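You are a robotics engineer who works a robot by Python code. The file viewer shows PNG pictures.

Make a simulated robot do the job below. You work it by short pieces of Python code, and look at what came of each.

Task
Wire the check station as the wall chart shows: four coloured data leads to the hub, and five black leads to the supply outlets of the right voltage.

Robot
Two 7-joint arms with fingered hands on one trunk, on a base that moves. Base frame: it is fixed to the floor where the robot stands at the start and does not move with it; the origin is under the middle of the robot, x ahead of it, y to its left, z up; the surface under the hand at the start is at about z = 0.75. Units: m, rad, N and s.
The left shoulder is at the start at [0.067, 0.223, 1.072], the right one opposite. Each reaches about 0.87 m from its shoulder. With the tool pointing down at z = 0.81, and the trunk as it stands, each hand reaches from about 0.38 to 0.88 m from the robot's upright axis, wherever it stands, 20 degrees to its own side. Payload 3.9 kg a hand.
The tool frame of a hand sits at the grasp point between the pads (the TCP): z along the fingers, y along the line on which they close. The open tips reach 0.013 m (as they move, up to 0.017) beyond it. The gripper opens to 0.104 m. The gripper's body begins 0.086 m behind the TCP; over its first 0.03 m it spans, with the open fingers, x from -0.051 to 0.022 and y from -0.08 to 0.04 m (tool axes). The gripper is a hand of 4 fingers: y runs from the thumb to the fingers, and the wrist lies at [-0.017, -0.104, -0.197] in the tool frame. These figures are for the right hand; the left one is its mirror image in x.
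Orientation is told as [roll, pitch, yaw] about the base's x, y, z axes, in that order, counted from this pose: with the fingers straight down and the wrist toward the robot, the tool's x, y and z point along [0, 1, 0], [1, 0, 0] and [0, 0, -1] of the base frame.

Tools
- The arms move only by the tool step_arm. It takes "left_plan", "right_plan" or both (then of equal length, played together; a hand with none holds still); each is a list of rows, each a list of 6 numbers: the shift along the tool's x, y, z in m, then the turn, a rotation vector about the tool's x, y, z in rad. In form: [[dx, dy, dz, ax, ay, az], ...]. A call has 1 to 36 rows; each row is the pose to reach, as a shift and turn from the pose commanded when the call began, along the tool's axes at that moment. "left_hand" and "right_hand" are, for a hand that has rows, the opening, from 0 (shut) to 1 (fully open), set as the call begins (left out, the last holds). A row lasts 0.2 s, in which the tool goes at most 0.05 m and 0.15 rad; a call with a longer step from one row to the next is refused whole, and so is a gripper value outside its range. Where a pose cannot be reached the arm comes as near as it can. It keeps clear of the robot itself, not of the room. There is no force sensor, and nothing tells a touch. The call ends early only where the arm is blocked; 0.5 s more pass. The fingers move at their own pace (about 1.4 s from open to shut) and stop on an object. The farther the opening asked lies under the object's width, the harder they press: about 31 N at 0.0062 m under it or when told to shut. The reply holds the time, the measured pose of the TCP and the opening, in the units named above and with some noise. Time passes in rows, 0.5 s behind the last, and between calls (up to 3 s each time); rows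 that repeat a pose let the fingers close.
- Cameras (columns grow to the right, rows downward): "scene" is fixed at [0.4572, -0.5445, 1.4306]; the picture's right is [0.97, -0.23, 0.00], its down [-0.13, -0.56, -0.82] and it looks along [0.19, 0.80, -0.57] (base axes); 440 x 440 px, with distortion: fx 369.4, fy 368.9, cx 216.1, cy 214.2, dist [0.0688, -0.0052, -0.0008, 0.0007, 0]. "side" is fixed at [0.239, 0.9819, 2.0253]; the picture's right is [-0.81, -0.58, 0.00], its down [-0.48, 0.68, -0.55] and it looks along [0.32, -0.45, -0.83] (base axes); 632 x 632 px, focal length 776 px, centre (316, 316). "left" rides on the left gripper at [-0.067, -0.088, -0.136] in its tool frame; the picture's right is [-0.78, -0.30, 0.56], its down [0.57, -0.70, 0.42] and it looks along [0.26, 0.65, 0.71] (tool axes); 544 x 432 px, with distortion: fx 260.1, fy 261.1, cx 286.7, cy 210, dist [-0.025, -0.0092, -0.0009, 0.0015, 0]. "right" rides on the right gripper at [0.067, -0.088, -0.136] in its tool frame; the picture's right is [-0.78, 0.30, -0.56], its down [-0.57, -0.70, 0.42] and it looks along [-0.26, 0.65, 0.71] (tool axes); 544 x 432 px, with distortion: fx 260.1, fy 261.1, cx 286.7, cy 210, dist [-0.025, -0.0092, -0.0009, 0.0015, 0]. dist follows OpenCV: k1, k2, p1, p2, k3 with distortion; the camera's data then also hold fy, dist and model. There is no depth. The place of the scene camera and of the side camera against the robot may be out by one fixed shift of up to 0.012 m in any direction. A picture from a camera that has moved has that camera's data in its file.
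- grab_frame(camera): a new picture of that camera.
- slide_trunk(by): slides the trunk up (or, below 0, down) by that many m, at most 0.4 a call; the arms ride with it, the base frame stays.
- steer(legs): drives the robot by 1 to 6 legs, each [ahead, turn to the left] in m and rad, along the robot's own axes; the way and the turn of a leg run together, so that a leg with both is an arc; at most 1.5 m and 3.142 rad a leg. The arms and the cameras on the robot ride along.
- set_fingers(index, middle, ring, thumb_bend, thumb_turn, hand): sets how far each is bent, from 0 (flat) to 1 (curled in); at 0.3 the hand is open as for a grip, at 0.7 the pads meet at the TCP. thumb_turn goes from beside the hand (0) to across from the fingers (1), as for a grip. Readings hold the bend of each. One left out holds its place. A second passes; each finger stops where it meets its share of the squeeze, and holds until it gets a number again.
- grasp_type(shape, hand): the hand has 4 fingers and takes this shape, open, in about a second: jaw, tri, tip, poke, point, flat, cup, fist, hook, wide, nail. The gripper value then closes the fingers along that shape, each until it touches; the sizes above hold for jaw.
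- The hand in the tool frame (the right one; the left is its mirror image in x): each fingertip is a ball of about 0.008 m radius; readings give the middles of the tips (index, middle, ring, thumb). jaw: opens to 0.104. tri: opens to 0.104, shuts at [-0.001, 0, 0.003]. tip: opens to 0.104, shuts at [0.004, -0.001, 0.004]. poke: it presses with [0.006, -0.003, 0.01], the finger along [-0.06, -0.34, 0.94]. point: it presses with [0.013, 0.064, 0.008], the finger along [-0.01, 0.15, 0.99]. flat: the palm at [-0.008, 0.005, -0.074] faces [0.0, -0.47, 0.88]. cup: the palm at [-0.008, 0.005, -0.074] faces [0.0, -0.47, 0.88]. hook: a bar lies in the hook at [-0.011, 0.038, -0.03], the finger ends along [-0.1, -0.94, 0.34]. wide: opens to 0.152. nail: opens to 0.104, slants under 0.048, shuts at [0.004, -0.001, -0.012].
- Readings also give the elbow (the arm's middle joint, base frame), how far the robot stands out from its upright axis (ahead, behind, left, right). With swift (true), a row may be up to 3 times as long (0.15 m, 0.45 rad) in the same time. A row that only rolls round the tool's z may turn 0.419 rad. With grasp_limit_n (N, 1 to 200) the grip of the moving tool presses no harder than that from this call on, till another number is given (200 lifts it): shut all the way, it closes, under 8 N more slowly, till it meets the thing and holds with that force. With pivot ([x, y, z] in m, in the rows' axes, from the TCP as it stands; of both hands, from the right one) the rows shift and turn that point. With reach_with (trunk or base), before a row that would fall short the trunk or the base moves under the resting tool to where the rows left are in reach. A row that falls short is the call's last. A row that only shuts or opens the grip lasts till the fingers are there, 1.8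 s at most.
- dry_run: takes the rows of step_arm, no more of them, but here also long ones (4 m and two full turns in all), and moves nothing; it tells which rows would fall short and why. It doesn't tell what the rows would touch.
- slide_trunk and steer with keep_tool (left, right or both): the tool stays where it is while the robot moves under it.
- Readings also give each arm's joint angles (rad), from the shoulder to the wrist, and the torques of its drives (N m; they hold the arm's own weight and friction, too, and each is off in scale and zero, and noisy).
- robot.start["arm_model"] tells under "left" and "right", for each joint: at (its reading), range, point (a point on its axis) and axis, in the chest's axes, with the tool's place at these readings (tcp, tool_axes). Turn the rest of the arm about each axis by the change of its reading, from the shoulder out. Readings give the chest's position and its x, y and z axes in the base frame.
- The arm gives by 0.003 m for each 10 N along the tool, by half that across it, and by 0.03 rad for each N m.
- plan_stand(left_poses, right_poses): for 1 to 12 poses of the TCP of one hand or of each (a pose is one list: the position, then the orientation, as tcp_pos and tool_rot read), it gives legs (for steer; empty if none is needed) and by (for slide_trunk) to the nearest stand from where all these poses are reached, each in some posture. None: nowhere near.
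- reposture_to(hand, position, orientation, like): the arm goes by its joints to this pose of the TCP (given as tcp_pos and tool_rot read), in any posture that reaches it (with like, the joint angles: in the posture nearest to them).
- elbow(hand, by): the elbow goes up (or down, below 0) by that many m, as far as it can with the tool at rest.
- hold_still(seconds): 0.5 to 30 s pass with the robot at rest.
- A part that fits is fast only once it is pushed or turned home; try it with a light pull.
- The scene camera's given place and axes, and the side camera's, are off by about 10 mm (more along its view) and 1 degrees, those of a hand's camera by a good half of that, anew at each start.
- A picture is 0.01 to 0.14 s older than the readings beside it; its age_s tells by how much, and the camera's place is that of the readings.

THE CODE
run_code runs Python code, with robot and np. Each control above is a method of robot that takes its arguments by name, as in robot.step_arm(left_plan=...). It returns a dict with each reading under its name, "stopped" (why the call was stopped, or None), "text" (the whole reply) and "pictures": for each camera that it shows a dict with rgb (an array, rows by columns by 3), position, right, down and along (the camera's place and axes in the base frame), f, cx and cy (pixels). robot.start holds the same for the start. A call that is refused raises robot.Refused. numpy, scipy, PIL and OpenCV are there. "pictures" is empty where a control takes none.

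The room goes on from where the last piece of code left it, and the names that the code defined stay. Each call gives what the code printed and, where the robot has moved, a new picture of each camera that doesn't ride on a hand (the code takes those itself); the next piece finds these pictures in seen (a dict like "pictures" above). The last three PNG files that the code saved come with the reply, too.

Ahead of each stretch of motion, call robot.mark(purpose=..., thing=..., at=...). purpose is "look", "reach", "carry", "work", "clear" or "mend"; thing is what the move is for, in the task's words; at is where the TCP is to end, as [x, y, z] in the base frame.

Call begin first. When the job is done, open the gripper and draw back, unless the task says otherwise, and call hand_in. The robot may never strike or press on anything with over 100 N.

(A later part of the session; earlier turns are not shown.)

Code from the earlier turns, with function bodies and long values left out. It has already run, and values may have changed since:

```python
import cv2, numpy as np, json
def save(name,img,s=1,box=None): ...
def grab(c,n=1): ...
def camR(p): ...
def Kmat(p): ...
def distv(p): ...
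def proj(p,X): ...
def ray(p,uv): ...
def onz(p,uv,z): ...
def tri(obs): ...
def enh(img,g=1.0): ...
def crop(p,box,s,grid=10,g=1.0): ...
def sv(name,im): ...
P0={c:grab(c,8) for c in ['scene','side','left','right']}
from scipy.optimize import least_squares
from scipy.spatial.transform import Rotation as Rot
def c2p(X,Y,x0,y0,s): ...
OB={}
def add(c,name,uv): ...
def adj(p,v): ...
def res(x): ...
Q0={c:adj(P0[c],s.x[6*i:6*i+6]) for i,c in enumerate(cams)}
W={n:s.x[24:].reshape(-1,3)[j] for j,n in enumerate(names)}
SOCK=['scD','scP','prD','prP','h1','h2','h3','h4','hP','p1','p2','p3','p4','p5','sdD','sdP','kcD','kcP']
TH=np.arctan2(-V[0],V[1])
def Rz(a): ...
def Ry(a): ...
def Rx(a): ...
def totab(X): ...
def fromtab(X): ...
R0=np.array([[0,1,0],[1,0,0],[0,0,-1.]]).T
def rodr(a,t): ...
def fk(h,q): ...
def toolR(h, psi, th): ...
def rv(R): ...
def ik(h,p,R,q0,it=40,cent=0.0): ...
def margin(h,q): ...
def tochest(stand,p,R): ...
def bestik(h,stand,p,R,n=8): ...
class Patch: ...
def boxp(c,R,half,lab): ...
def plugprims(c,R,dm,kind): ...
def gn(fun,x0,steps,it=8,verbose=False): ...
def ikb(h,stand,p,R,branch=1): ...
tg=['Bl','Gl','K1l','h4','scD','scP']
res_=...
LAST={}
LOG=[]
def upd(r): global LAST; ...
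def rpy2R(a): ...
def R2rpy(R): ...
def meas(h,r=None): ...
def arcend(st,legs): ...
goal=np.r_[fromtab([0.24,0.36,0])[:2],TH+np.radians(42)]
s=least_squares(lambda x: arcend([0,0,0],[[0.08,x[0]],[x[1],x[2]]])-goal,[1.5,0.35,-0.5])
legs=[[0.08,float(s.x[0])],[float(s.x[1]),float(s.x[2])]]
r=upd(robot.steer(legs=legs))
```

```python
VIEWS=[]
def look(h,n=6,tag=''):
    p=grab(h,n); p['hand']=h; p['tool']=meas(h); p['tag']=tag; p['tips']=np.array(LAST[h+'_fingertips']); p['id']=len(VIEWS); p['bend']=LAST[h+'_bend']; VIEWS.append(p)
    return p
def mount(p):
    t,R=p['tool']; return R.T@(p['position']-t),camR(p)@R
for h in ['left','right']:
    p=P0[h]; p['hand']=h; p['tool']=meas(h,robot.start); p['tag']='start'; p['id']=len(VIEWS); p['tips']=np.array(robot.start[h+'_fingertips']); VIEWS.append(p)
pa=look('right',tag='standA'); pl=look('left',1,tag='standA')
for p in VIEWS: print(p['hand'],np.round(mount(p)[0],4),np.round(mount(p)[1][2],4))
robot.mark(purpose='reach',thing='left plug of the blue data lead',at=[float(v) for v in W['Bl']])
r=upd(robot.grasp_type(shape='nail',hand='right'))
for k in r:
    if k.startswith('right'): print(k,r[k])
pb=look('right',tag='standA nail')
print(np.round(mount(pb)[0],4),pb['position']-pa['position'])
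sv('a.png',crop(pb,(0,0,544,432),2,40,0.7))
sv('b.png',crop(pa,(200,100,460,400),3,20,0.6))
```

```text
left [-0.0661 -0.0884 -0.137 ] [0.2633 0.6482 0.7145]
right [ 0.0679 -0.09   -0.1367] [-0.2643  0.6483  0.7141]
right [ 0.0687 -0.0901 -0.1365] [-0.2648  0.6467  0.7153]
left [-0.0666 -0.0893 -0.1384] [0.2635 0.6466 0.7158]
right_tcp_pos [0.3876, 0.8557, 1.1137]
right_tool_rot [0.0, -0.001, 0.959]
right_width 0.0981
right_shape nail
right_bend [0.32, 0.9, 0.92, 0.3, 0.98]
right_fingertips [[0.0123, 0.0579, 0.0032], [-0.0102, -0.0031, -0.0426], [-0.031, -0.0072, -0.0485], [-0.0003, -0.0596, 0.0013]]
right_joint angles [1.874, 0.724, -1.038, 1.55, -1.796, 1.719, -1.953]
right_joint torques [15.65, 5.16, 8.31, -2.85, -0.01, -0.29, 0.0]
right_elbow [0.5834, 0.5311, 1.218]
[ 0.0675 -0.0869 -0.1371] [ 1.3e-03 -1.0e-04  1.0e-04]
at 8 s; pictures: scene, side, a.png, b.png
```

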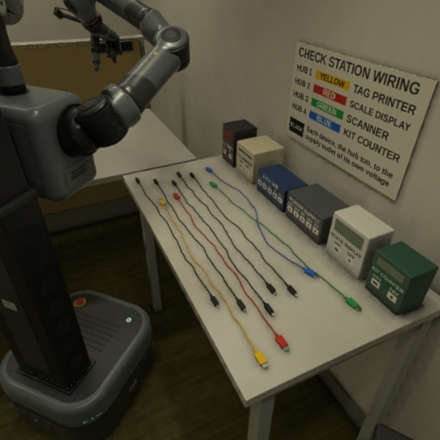

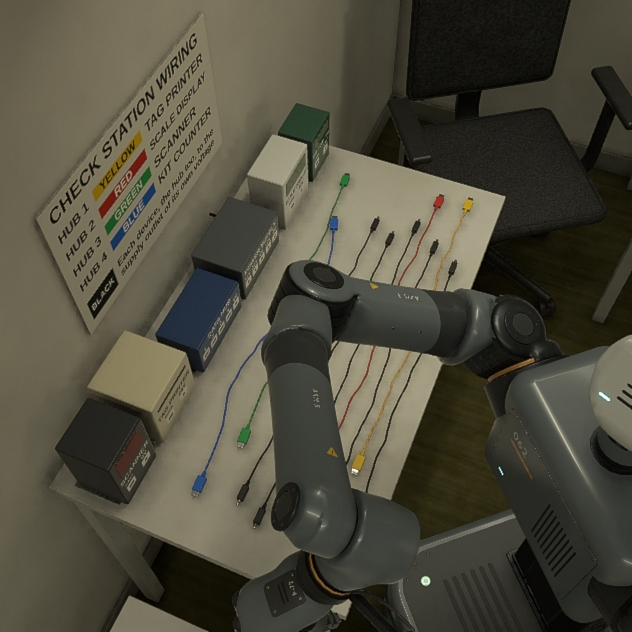

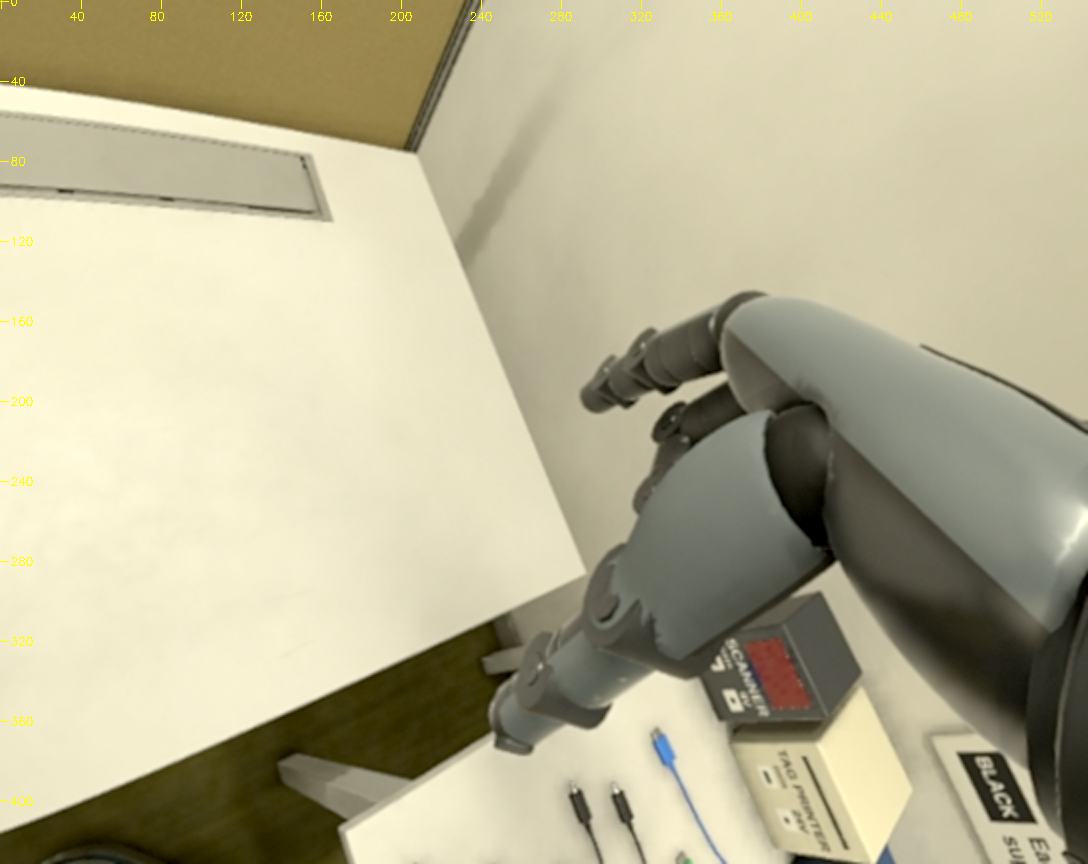

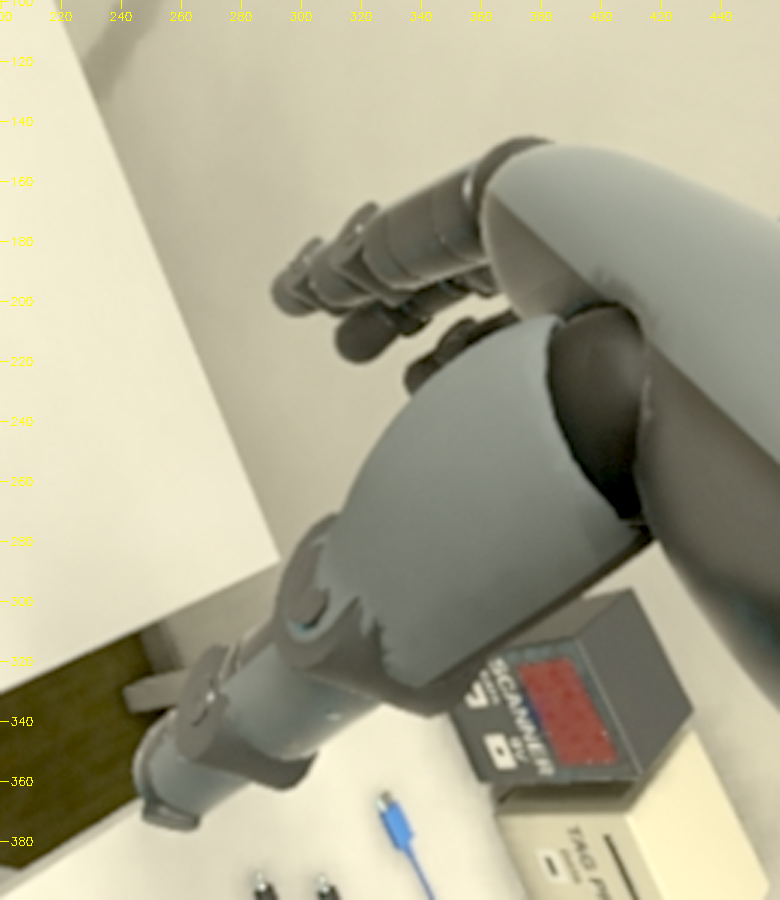

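```python
CMD={h:meas(h) for h in ['left','right']}
def rvm(v): return Rot.from_rotvec(v).as_matrix()
def path_rows(h,way,vmax=0.045,wmax=0.135,ease=True,nmin=1):
    # way: list of (p,R); smooth path from the commanded pose through them
    p0,Ra=CMD[h]; pts=[(p0,Ra)]+list(way); dense=[]
    for (pa,Ra_),(pb,Rb) in zip(pts[:-1],pts[1:]):
        w=Rot.from_matrix(Ra_.T@Rb).as_rotvec()
        for t in np.linspace(0,1,41)[:-1]: dense.append((pa+(pb-pa)*t,Ra_@rvm(w*t)))
    dense.append(pts[-1])
    P=np.array([d[0] for d in dense])
    if len(way)>1:
        Pe=np.r_[2*P[0]-P[20:0:-1],P,2*P[-1]-P[-2:-22:-1]]; k=np.hanning(27); k/=k.sum()
        P=np.stack([np.convolve(Pe[:,i],k,'same')[20:-20] for i in range(3)],1); P[0]=p0; P[-1]=pts[-1][0]
    ds=[max(np.linalg.norm(P[i+1]-P[i])/vmax,np.linalg.norm(rv(dense[i][1].T@dense[i+1][1]))/wmax,1e-9) for i in range(len(P)-1)]
    s=np.r_[0,np.cumsum(ds)]; tot=s[-1]
    n=max(nmin,int(np.ceil(tot+(1.3 if ease and tot>0.6 else 0))))
    w=np.ones(n)
    if ease and n>=3: w[0]=0.55; w[-1]=0.4
    if ease and n>=6: w[-2]=0.8
    while (w/w.sum()*tot).max()>1.05: n+=1; w=np.insert(w,n//2,1.)
    cs=np.cumsum(w)/w.sum()*tot; rows=[]
    for c in cs:
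        i=min(np.searchsorted(s,c,'right')-1,len(P)-2); t=np.clip((c-s[i])/(s[i+1]-s[i]),0,1)
        p=P[i]+(P[i+1]-P[i])*t; R=dense[i][1]@rvm(Rot.from_matrix(dense[i][1].T@dense[i+1][1]).as_rotvec()*t)
        rows.append([float(v) for v in np.r_[Ra.T@(p-p0),Rot.from_matrix(Ra.T@R).as_rotvec()]])
    return rows
def run_rows(h,rows,grip=None,**kw):
    a={h+'_plan':rows}
    if grip is not None: a[h+'_hand']=float(grip)
    r=upd(robot.step_arm(**a,**kw))
    p0,Ra=CMD[h]; l=np.array(rows[-1]); CMD[h]=(p0+Ra@l[:3],Ra@rvm(l[3:]))
    pm,Rm=meas(h); e=pm-CMD[h][0]
    print(h,'rows',len(rows),'t',r['clock'],'tab',np.round(totab(pm),4),'err mm',np.round(totab(e)*1000,1),'rot err',np.round(totab(rv(Rm@CMD[h][1].T)),3),'w',r[h+'_width'],'margin',round(margin(h,np.array(r[h+'_joint angles'])),2),'chest z',r['chest position'][2])
    if r['stopped']: print(r['text'][:400])
    return r
def move(h,way,grip=None,vmax=0.045,wmax=0.135,ease=True,nmin=1,**kw):
    return run_rows(h,path_rows(h,way,vmax,wmax,ease,nmin),grip,**kw)
def dry(h,way,**kw):
    r=robot.dry_run(**{h+'_plan':path_rows(h,way,**kw)}); print(r['text']); return r
THT=np.radians(8)
Rg=toolR('right',TH+np.pi/2,THT)
tgt=W['Bl']+fromtab([-0.005,-0.02,0.095])
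Rin=toolR('right',TH,THT)
dry('right',[(tgt,Rg)])
r=robot.dry_run(right_plan=path_rows('right',[(tgt,Rg),(W['Bl'],Rg),(W['Bl']+[0,0,0.08],Rg),(W['h4']-fromtab([0.08,0,0]),Rin),(W['h4']-fromtab([0.02,0,0]),Rin)],0.1,0.3)); print(r['text'])
```

```text
every row is in reach
right fingertips at the last pose, as now bent (base frame): [[0.759, 0.697, 0.852], [0.706, 0.655, 0.894], [0.706, 0.635, 0.898], [0.646, 0.659, 0.853]]
every row is in reach
right fingertips at the last pose, as now bent (base frame): [[0.873, 0.351, 0.791], [0.831, 0.404, 0.832], [0.811, 0.404, 0.836], [0.835, 0.464, 0.791]]
at 8 s; pictures: scene, side
```

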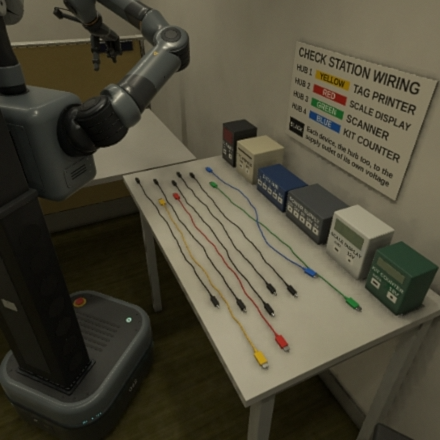

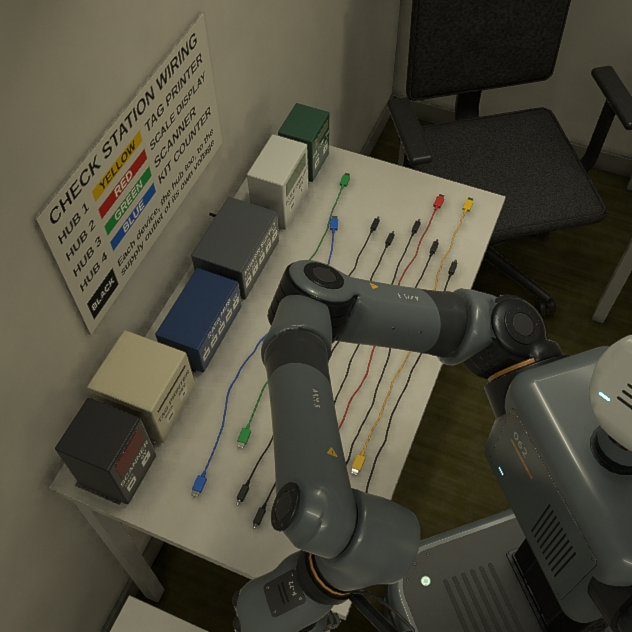

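```python
robot.mark(purpose='reach',thing='left plug of the blue data lead',at=[float(v) for v in W['Bl']])
r=move('right',[(tgt,Rg)],grip=0.27)
print(r['right_fingertips'],r['right_bend'],r['right_joint angles'])
p=look('right',tag='above Bl')
print(np.round(mount(p)[0],4))
sv('a.png',crop(p,(0,0,544,432),2,40,0.7))
sv('b.png',crop(p,(230,190,370,330),7,10,0.6))
```

```text
right rows 12 t 10.9 tab [0.8384 0.4969 0.8522] err mm [ 2.7  0.6 -0.8] rot err [-0.005  0.002 -0.002] w 0.0283 margin 0.46 chest z 1.0715
[[0.0083, 0.0217, -0.0122], [-0.0117, -0.0034, -0.0463], [-0.03, -0.0064, -0.0536], [-0.0004, -0.0229, -0.0129]] [0.71, 0.93, 0.95, 0.5, 1.0] [1.154, 1.623, -1.19, 2.053, -2.1, 1.239, -1.499]
[ 0.0671 -0.0895 -0.1378]
at 11 s; pictures: scene, side, a.png, b.png
```

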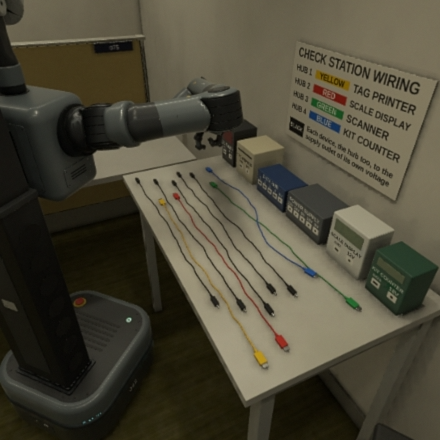

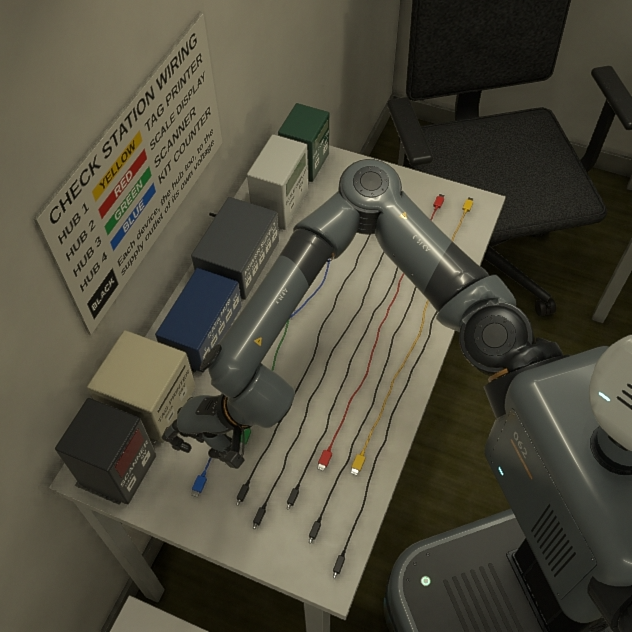

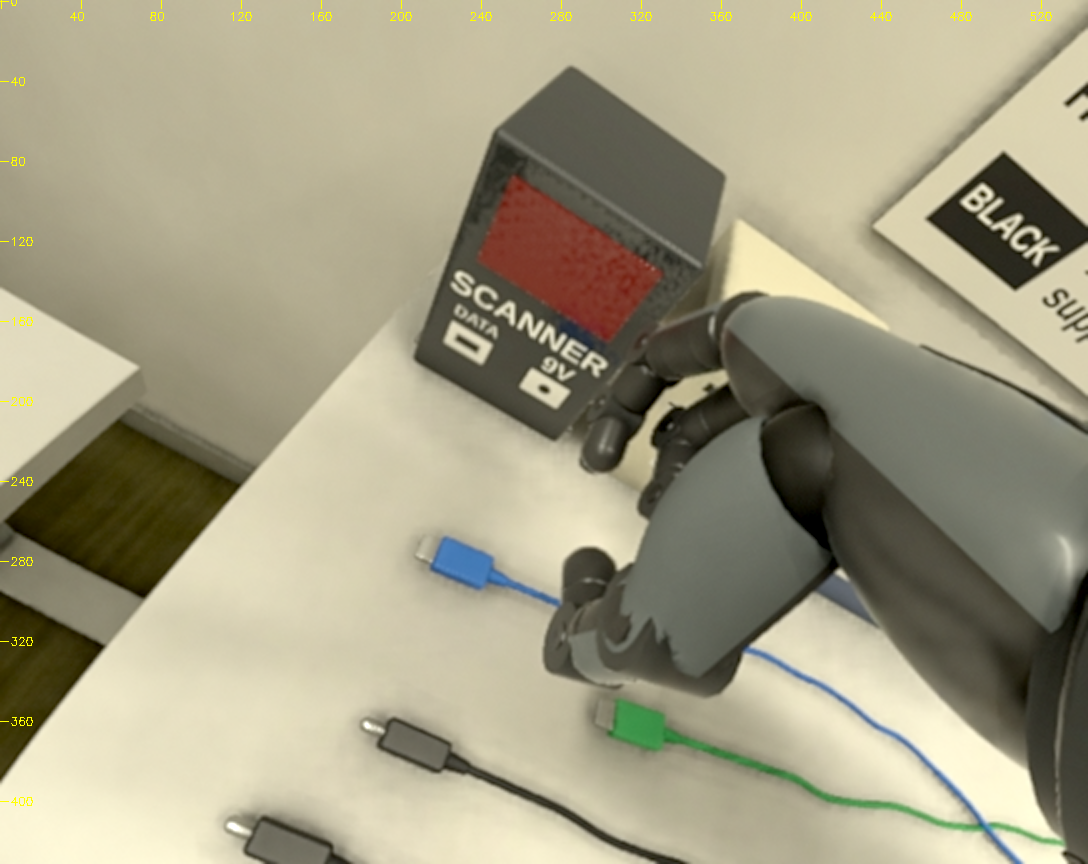

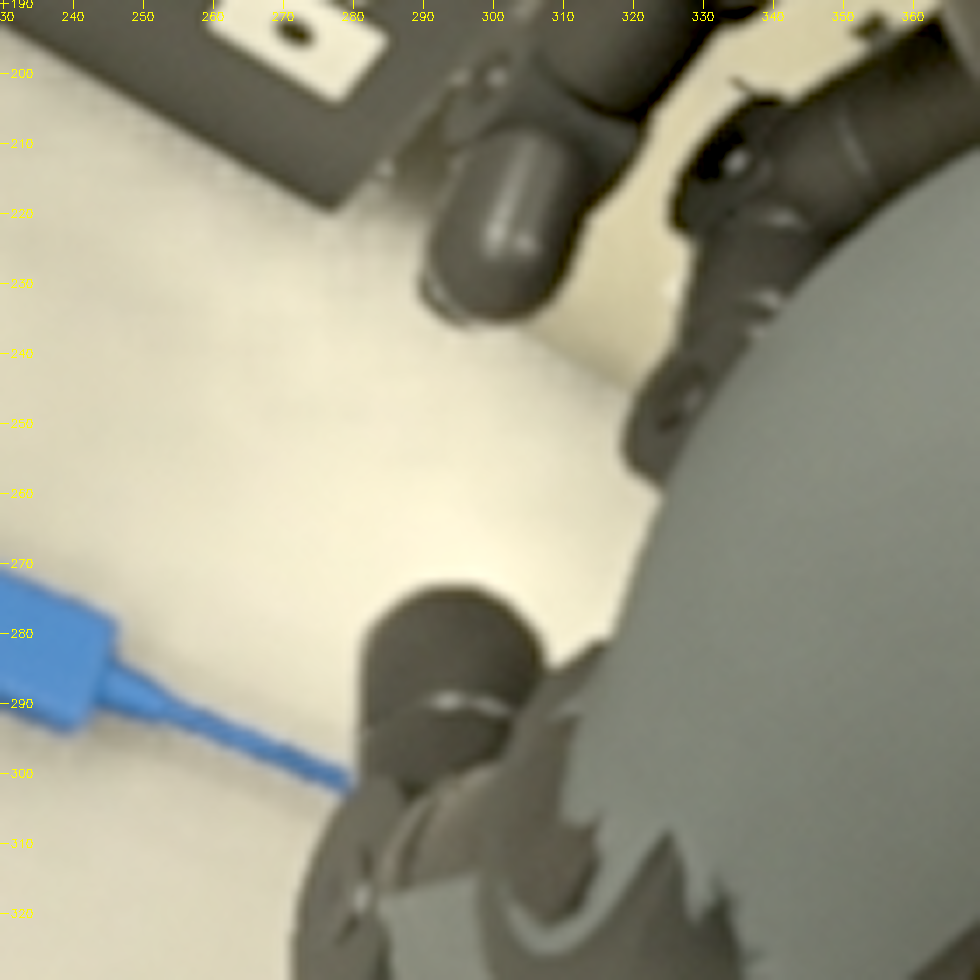

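```python
sv('a.png',crop(p,(200,255,270,305),14,5,0.8))
sv('b.png',crop(p,(100,345,250,432),8,10,0.8))
sv('c.png',crop(p,(210,150,300,215),12,5,0.8))
```

```text
at 11 s; pictures: a.png, b.png, c.png
```

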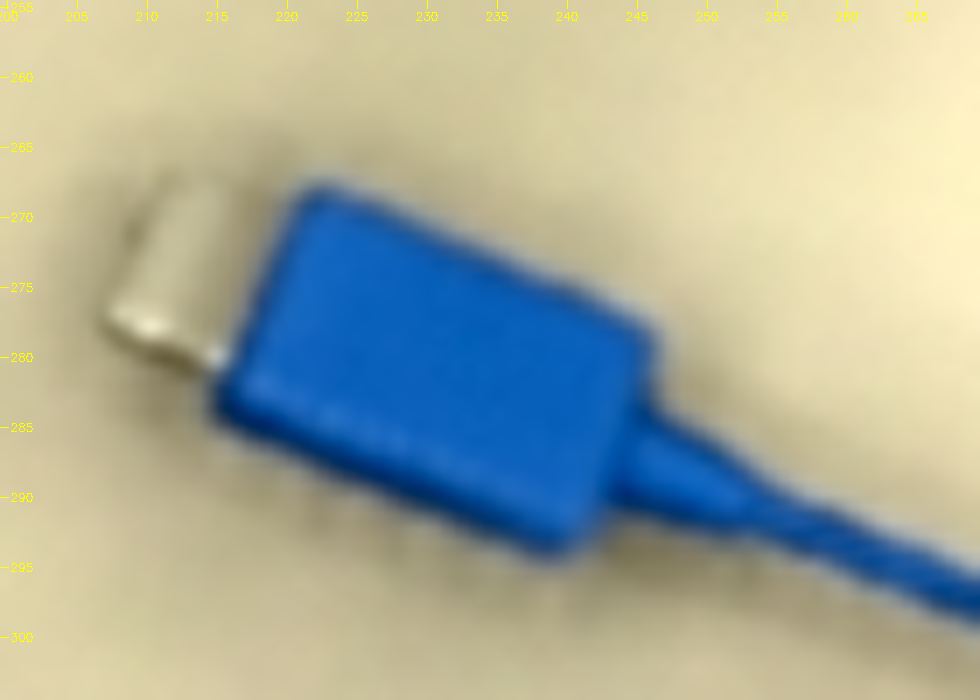

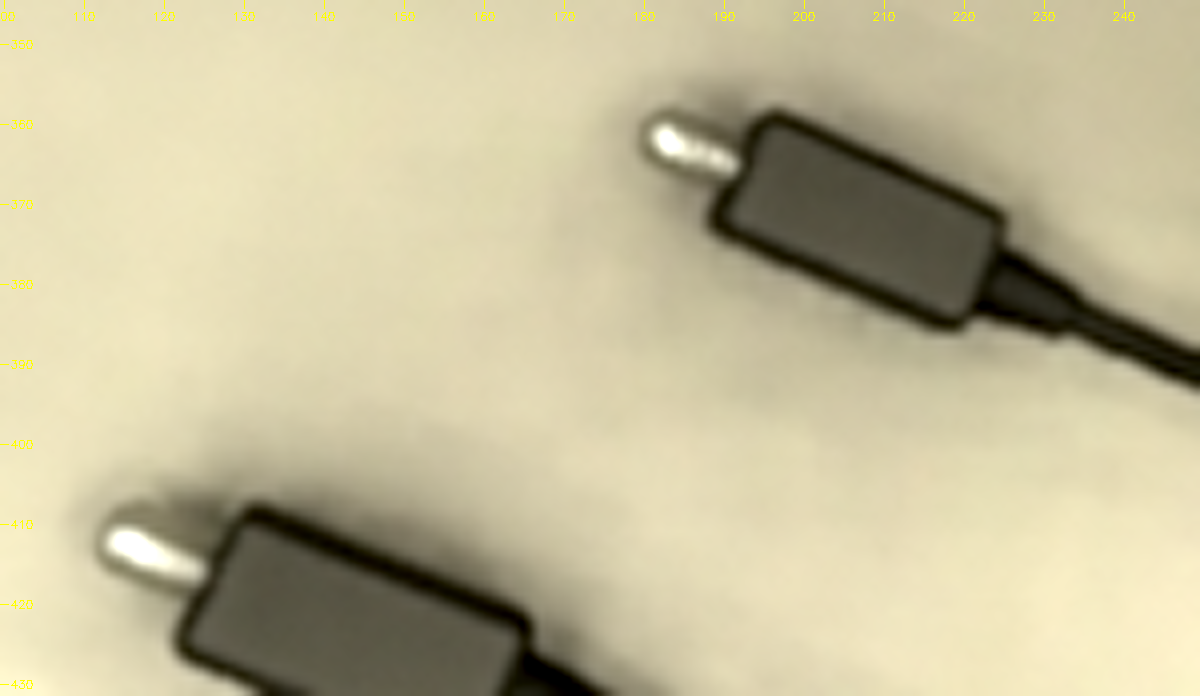

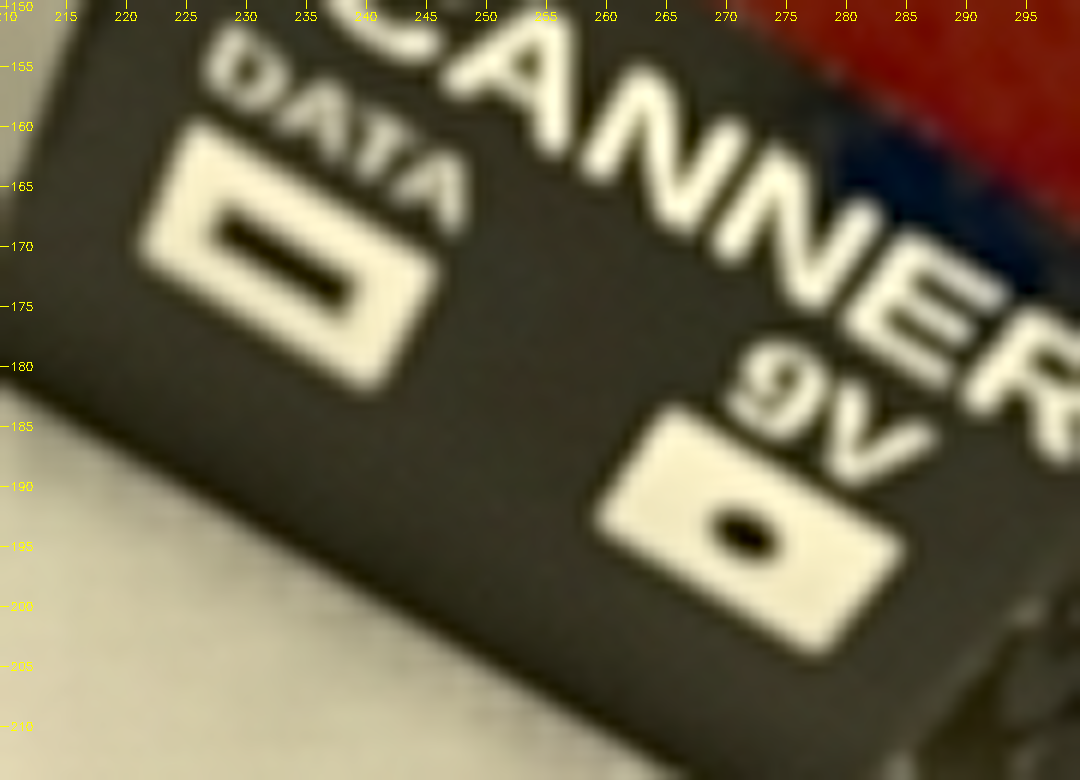

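```python
ISUSB={n:(n in('scD','prD','sdD','kcD','h1','h2','h3','h4')) for n in SOCK}
PLATE=[0.025,0.0175,0.0135,0.0055,0.0065]
EU=fromtab([1.,0,0]); EV=fromtab([0,1.,0]); EZ=np.array([0,0,1.])
def sock_meas(p,n,c0=None,fitdim=False,blur=0.8,holeonly=False,show=None):
    c=np.array(W[n] if c0 is None else c0); pw,ph=PLATE[:2]
    mv,mz=(0.0025,0.002)
    cor=proj(p,[c+EV*a*(pw/2+mv)+EZ*b*(ph/2+mz) for a in(-1,1) for b in(-1,1)])
    x0,y0=np.floor(cor.min(0)-3); x1,y1=np.ceil(cor.max(0)+4); H,Wd=p['rgb'].shape[:2]
    if x0<0 or y0<0 or x1>Wd or y1>H: return None
    pt=Patch(p,(x0,y0,x1,y1),4,blur)
    t=((c-pt.o)@EU)/(pt.d@EU); X=pt.o+pt.d*t[:,None]-c; a=(X@EV).reshape(pt.h*4,pt.w*4); b=(X@EZ).reshape(pt.h*4,pt.w*4)
    ga=np.hypot(*np.gradient(cv2.blur(a,(5,5)))).mean()+1e-9; gb=np.hypot(*np.gradient(cv2.blur(b,(5,5)))).mean()+1e-9
    dn=lambda m: cv2.resize(m.astype(np.float32),(pt.w,pt.h),interpolation=cv2.INTER_AREA)
    ap,bp=dn(a),dn(b); Y=pt.img.mean(2).ravel()
    sm=lambda d,g: np.clip(0.5+d/g,0,1)
    def model(x):
        pw,ph,uw,uh,bd=x[2:7]*1e-3 if fitdim else PLATE
        aa=np.abs(a-x[0]*1e-3); bb=np.abs(b-x[1]*1e-3)
        pl=sm(pw/2-aa,ga)*sm(ph/2-bb,gb)
        ho=sm(uw/2-aa,ga)*sm(uh/2-bb,gb) if ISUSB[n] else sm(bd/2-np.hypot(aa,bb),(ga+gb)/2)
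        bl=x[7] if fitdim else blur
        return np.stack([np.ones(len(Y))]+[cv2.GaussianBlur(dn(m),(7,7),bl).ravel() for m in(pl,ho)],1)
    x=np.r_[0,0,np.array(PLATE)*1e3,blur] if fitdim else np.zeros(2)
    for it in range(2):
        e=(-0.002,-0.002) if holeonly else (mv,mz)
        w=((np.abs(ap-x[0]*1e-3)<pw/2+e[0])&(np.abs(bp-x[1]*1e-3)<ph/2+e[1])).ravel()
        def f(x):
            A=model(x)[w]; co=np.linalg.lstsq(A,Y[w],rcond=None)[0]; f.co=co; return A@co-Y[w]
        s=least_squares(f,x,diff_step=None,x_scale=1,loss='soft_l1',f_scale=6,max_nfev=15,jac=lambda x:np.stack([(f(x+0.05*e_)-f(x-0.05*e_))/0.1 for e_ in np.eye(len(x))],1)); x=s.x
    rms=np.sqrt(np.mean(f(x)**2))
    if show is not None: show.append((pt.img.mean(2),(model(x)@f.co).reshape(pt.h,pt.w)))
    return proj(p,c+EV*x[0]*1e-3+EZ*x[1]*1e-3)[0],x,rms/abs(f.co[2]),f.co
def atpix(p,uv,n):
    d=ray(p,uv)[0]; return p['position']+d*((W[n]-p['position'])@EU)/(d@EU)
pB=p
for n,uv in [('scD',(233.5,171.2)),('scP',(271.6,194))]:
    c0=atpix(p,uv,n); print(n,np.round(totab(c0-W[n])*1e3,1),sock_meas(p,n,c0,True))
for n in ['h1','h3','hP','p1']:
    c0=atpix(P0['right'],OB[n]['right'],n); print(n,sock_meas(P0['right'],n,c0,True))
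```

```text
scD [-0.  -1.1  2.7] (array([233.29184969, 171.2412149 ]), array([ 0.17931196, -0.21610358, 23.6271139 , 18.07607095, 13.36541431,
        5.44170456,  6.5       ,  0.76077984]), np.float64(0.037752933911205884), array([ 23.91322531,  78.98563094, -85.90961465]))
scP [0.  0.8 3. ] (array([271.69799134, 194.05502019]), array([-1.11540446e-01,  1.58448191e-02,  2.37907989e+01,  1.82151692e+01,
        1.42299269e+01, -1.19805570e-01,  6.48042598e+00,  6.68977883e-01]), np.float64(0.03166516383806665), array([ 23.18519119,  79.14864079, -85.54036422]))
h1 (array([87.11881842, 56.64041837]), array([ 3.04913496e-03, -1.27857501e+00,  2.44237719e+01,  1.93413707e+01,
        1.32828196e+01,  2.67951075e+00,  2.48263268e+00,  7.92682070e-01]), np.float64(0.02465379451192091), array([  38.0258598 ,   78.74025612, -180.77542729]))
h3 (array([117.69771818,  73.34599956]), array([  0.32521219,  -0.82023076,  24.73526694,  19.11558239,
        13.86850517,   2.41155301, -27.73230114,   0.89903335]), np.float64(0.015284654602322017), array([  37.58169518,   87.04312284, -235.30496364]))
hP (array([146.57546508,  89.22165908]), array([-1.11454377e-02, -9.88023248e-01,  2.40950304e+01,  1.88472946e+01,
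        7.97895984e+01,  2.02574651e+01,  6.05262385e+00,  7.63565169e-01]), np.float64(0.03288432718527939), array([  44.61249035,   80.55214129, -128.84877225]))
p1 (array([171.23396456, 102.7950952 ]), array([  0.22434585,  -0.68403603,  23.86020526,  18.65397571,
        -8.60437625, 100.73706825,   7.02015922,   0.7096503 ]), np.float64(0.03439267594964984), array([ 52.56714689,  71.15904097, -92.0913502 ]))
at 11 s; pictures: none, as the robot has not moved
```

```python
PLATE=[0.024,0.018,0.0134,0.0055,0.0065]
def plugprims(c,R,dm,kind,cable=0.012):
    L,Wd,T,ml,mw,mt=dm[:6]; f=R[:,0]
    pr=[boxp(c,R,np.array([L,Wd,T])/2,[1,2,3,1,2,3])]
    if kind=='usb': pr.append(boxp(c+f*(L+ml)/2,R,np.array([ml,mw,mt])/2,[4,4,5,4,4,5]))
    else: pr.append(('cap',c+f*L/2,c+f*(L/2+ml-mw/2),mw/2,4)); 
    pr.append(('cap',c-f*L/2,c-f*(L/2+0.002),0.0032,6))
    pr.append(('cap',c-f*L/2,c-f*(L/2+0.007),0.0024,6))
    pr.append(('cap',c-f*L/2,c-f*(L/2+cable),0.0017,6))
    return pr
def plugbox(p,c,R,L=0.028,ml=0.011,rear=0.008,m=5):
    pts=[c+R@np.array([a,b,d]) for a in(-L/2-rear,L/2+ml) for b in(-.008,.008) for d in(-.005,.005)]
    uv=proj(p,pts); H,Wd=p['rgb'].shape[:2]
    return np.r_[np.maximum(np.floor(uv.min(0)-m),0),np.minimum(np.ceil(uv.max(0)+m),[Wd,H])]
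def side_by_side(PT,s=6):
    h=max(pt.h for pt in PT); row=np.hstack([np.pad(np.vstack([pt.img,pt.syn]),((0,2*(h-pt.h)),(0,1),(0,0))) for pt in PT])
    return cv2.resize(enh(row,0.8),None,fx=s,fy=s,interpolation=cv2.INTER_CUBIC)
allpt=[]
for n,uv,kind,d0 in [('Bl',(231,281),'usb',[.027,.016,.008,.010,.012,.0045]),('Gl',(319,362),'usb',[.027,.016,.008,.010,.012,.0045]),('K1l',(206.5,372),'bar',[.027,.011,.010,.010,.0055,.0055])]:
    c=onz(pB,uv,0.756)[0]; R=Rz(TH+np.pi/2)
    PT=[Patch(pB,plugbox(pB,c,R),4,0.7)]
    cs=onz(Q0['side'],OB[n]['side'],0.756)[0]; PT.append(Patch(Q0['side'],plugbox(Q0['side'],cs,R,m=2),5,0.4)); C=[c,cs]
    def fun(x):
        return np.concatenate([pt.fit(plugprims(C[i]+np.r_[x[7+2*i:9+2*i],0],Rz(x[0]),x[1:7],kind,0.025),7)*(1 if i==0 else 0.5) for i,pt in enumerate(PT)])
    x,e=gn(fun,np.r_[TH+np.pi/2,d0,np.zeros(4)],[0.015]+[0.0005]*6+[0.0003]*4,10)
    print(n,np.round(np.degrees(x[0]-TH),1),np.round(x[1:]*1000,1),round(e,2),np.round(totab(c+np.r_[x[7:9],0]),4),np.round(totab(cs+np.r_[x[9:11],0]),4)); allpt+=PT
sv('a.png',side_by_side(allpt,4))
```

```text
Bl 95.2 [29.2 16.   9.8 10.5 15.2  7.9 -0.5 -0.6 -0.4  0.6] 6.36 [0.8456 0.5142 0.756 ] [0.841  0.5164 0.756 ]
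Gl 96.4 [28.4 16.7 10.7  9.  14.   8.2 -1.4  2.  -0.9  1. ] 8.39 [0.8149 0.4067 0.756 ] [0.8089 0.4062 0.756 ]
K1l 90.5 [30.1 11.6 12.6  8.3 12.8  5.5  0.1  0.3 -0.7  2.1] 7.44 [0.7716 0.5007 0.756 ] [0.7653 0.5029 0.756 ]
at 11 s; pictures: a.png
```

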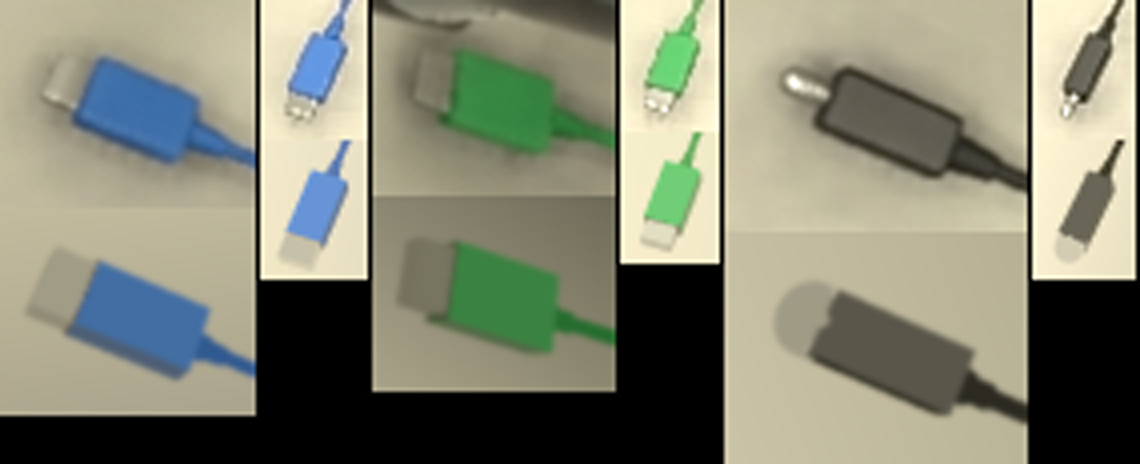

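```python
from scipy.ndimage import map_coordinates
from scipy.spatial import ConvexHull
COL={'B':[0.1,0.35,0.9],'G':[0.1,0.7,0.2],'R':[0.9,0.12,0.1],'Y':[0.9,0.7,0.05]}
def plugness(p,col):
    im=p['flt'] if 'flt' in p else p['rgb'].astype(np.float32)
    if col=='K': return -im.mean(2)
    g=im.reshape(-1,3); br=g.sum(1); sel=g[br>np.percentile(br,70)]; B=np.median(sel/np.linalg.norm(sel,axis=1,keepdims=True),0); B/=np.linalg.norm(B)
    c=np.array(COL[col])*B; c=c-(c@B)*B; c/=np.linalg.norm(c)
    ch=im@c; lum=im@B
    return 2*ch/np.sqrt(np.maximum(lum,15)/80)
SG=np.array([[a,b,c] for a in(-1,1) for b in(-1,1) for c in(-1,1)],float)
DIM={'usb':[.028,.016,.008,.010,.012,.0045],'bar':[.028,.011,.011,.010,.0055,.0055]}
RR=0.0008
def segdist(o,d,a,b):
    ab=b-a; oa=o-a; dab=d@ab; doa=d@oa; ll=ab@ab
    u=np.clip((oa@ab-doa*dab)/np.maximum(ll-dab*dab,1e-12),0,1) if ll>0 else np.zeros(len(d))
    c=-oa+u[:,None]*ab; tc=(c*d).sum(1); return np.linalg.norm(c-tc[:,None]*d,axis=1),tc
def edge_samples(p,F,c,R,dm,occ,rng_,thr):
    loc=SG*(np.array(dm[:3])/2-RR); X=c+loc@R.T; uv=proj(p,X); hv=ConvexHull(uv).vertices; cen=uv.mean(0)
    z=(c-p['position'])@p['along']; rp=RR*p['f']/z; out=[]
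    f=R[:,0]; L=dm[0]
    oc=list(occ)+[(c-f*L/2,c-f*(L/2+0.012),0.0043)]
    if dm[4]<0.008: oc.append((c+f*L/2,c+f*(L/2+0.008),0.0034))
    elif (p['position']-c)@f>L/2: oc+=[(c+f*(L/2)+R[:,1]*s,c+f*(L/2+0.009)+R[:,1]*s,0.003) for s in(-0.004,0,0.004)]
    for i,j in zip(hv,np.roll(hv,-1)):
        e=uv[j]-uv[i]; ln=np.linalg.norm(e)
        if ln<2.5: continue
        n=np.array([e[1],-e[0]])/ln
        if n@(uv[i]-cen)<0: n=-n
        k=max(1,int(ln-1.5)); ts=(np.arange(k)+0.5)/k*(1-1.5/ln)+0.75/ln
        P3=X[i]+ts[:,None]*(X[j]-X[i]); q=proj(p,P3)+n*rp; d=ray(p,q); ok=np.ones(k,bool)
        for a,b,r in oc: ok&=segdist(p['position'],d,a,b)[0]>r
        ss=np.arange(-rng_,rng_+0.01,0.1)
        for t,qq in zip(ts[ok],q[ok]):
            pts=qq+ss[:,None]*n
            g=map_coordinates(F,(pts-0.5*n).T[::-1],order=3,prefilter=False,mode='nearest')-map_coordinates(F,(pts+0.5*n).T[::-1],order=3,prefilter=False,mode='nearest')
            m=g.argmax()
            if 0<m<len(ss)-1 and g[m]>thr:
                o=ss[m]+0.05*(g[m-1]-g[m+1])/(g[m-1]-2*g[m]+g[m+1]-1e-9)
                out.append((SG[i]+t*(SG[j]-SG[i]),n,qq+o*n,g[m]))
    if not out: return None
    return [np.array([o[k] for o in out]) for k in range(4)]
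def edge_res(p,E,c,R,dm):
    X=c+(E[0]*(np.array(dm[:3])/2-RR))@R.T; z=(X-p['position'])@p['along']
    return ((proj(p,X)-E[2])*E[1]).sum(1)+RR*p['f']/z
def edge_fit(views,col,model,x0,prior=None,occs=None,rngs=(4,2.5,1.5,1.2),thr=5):
    # model(x,i)->(c,R,dm)
    Fs=[plugness(p,col) for p in views]; x=np.array(x0,float); occs=occs or [[] for _ in views]
    for rg in rngs:
        Es=[edge_samples(p,Fs[i],*model(x,i),occs[i],rg,thr) for i,p in enumerate(views)]
        def f(x):
            r=[edge_res(p,Es[i],*model(x,i))/0.3 for i,p in enumerate(views) if Es[i] is not None]
            if prior is not None: r.append(prior(x))
            return np.concatenate(r)
        s=least_squares(f,x,loss='cauchy',f_scale=1.5 if rg<2 else 4,x_scale='jac'); x=s.x
    rs=[None if Es[i] is None else (len(Es[i][0]),round(float(np.median(np.abs(edge_res(p,Es[i],*model(x,i))))),2)) for i,p in enumerate(views)]
    return x,Es,rs
def overlay(p,c,R,dm,E=None,s=8,m=8,extra=(),g=0.7,box=None):
    if box is None: box=plugbox(p,c,R,dm[0],dm[3],m=m)
    box=[int(v) for v in box]; im=crop(p,box,s,0,g); T=lambda uv:tuple(int(v) for v in np.round(((np.array(uv)-box[:2]+0.5)*s-0.5)*8))
    def bx(cc,half,colr):
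        uv=proj(p,cc+(SG*half)@R.T)
        for i in range(8):
            for j in range(i):
                if np.abs(SG[i]-SG[j]).sum()==2:
                    ax=np.nonzero(SG[i]==SG[j])[0]
                    if any(SG[i][a]*((p['position']-cc)@R[:,a])>half[a] for a in ax): cv2.line(im,T(uv[i]),T(uv[j]),colr,1,cv2.LINE_AA,3)
    bx(c,np.array(dm[:3])/2,(255,0,255))
    if dm[4]>0.008: bx(c+R[:,0]*(dm[0]+dm[3])/2,np.array(dm[3:6])/2,(0,255,255))
    else:
        cc=c+R[:,0]*(dm[0]/2+dm[3]-dm[4]/2); z=(cc-p['position'])@p['along']; cv2.circle(im,T(proj(p,cc)[0]),int(dm[4]/2*p['f']/z*s*8),(0,255,255),1,cv2.LINE_AA,3)
    if E is not None:
        for q in E[2]: cv2.circle(im,T(q),10,(255,255,0),-1,cv2.LINE_AA,3)
    for cc,r in extra:
        z=(cc-p['position'])@p['along']; cv2.circle(im,T(proj(p,cc)[0]),int(r*p['f']/z*s*8),(255,80,0),1,cv2.LINE_AA,3)
    return im
def hcat(ims):
    h=max(i.shape[0] for i in ims); return np.hstack([np.pad(i,((0,h-i.shape[0]),(0,3),(0,0))) for i in ims])
ims=[]
for n,uv,kind in [('Bl',(231,281),'usb'),('Gl',(319,362),'usb'),('K1l',(206.5,372),'bar')]:
    c=onz(pB,uv,0.756)[0]; dm0=DIM[kind]
    model=lambda x,i:(c+np.r_[x[1:3],0],Rz(x[0]),list(x[3:6])+dm0[3:])
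    x,Es,rs=edge_fit([pB],n[0],model,np.r_[TH+np.pi/2,0,0,dm0[:3]],prior=lambda x:(x[3:6]-dm0[:3])/0.003)
    print(n,np.round(np.degrees(x[0]-TH),1),np.round(x[3:]*1000,1),rs,np.round(totab(model(x,0)[0]),4)); ims.append(overlay(pB,*model(x,0),Es[0],7,3))
sv('a.png',hcat(ims))
```

```text
Bl 94.9 [28.  15.   7.6] [(55, 0.04)] [0.846  0.5156 0.756 ]
Gl 96.1 [26.8 15.7  7.5] [(49, 0.03)] [0.8154 0.4057 0.756 ]
K1l 90.5 [26.5 11.5 11. ] [(63, 0.05)] [0.7714 0.5002 0.756 ]
at 11 s; pictures: a.png
```

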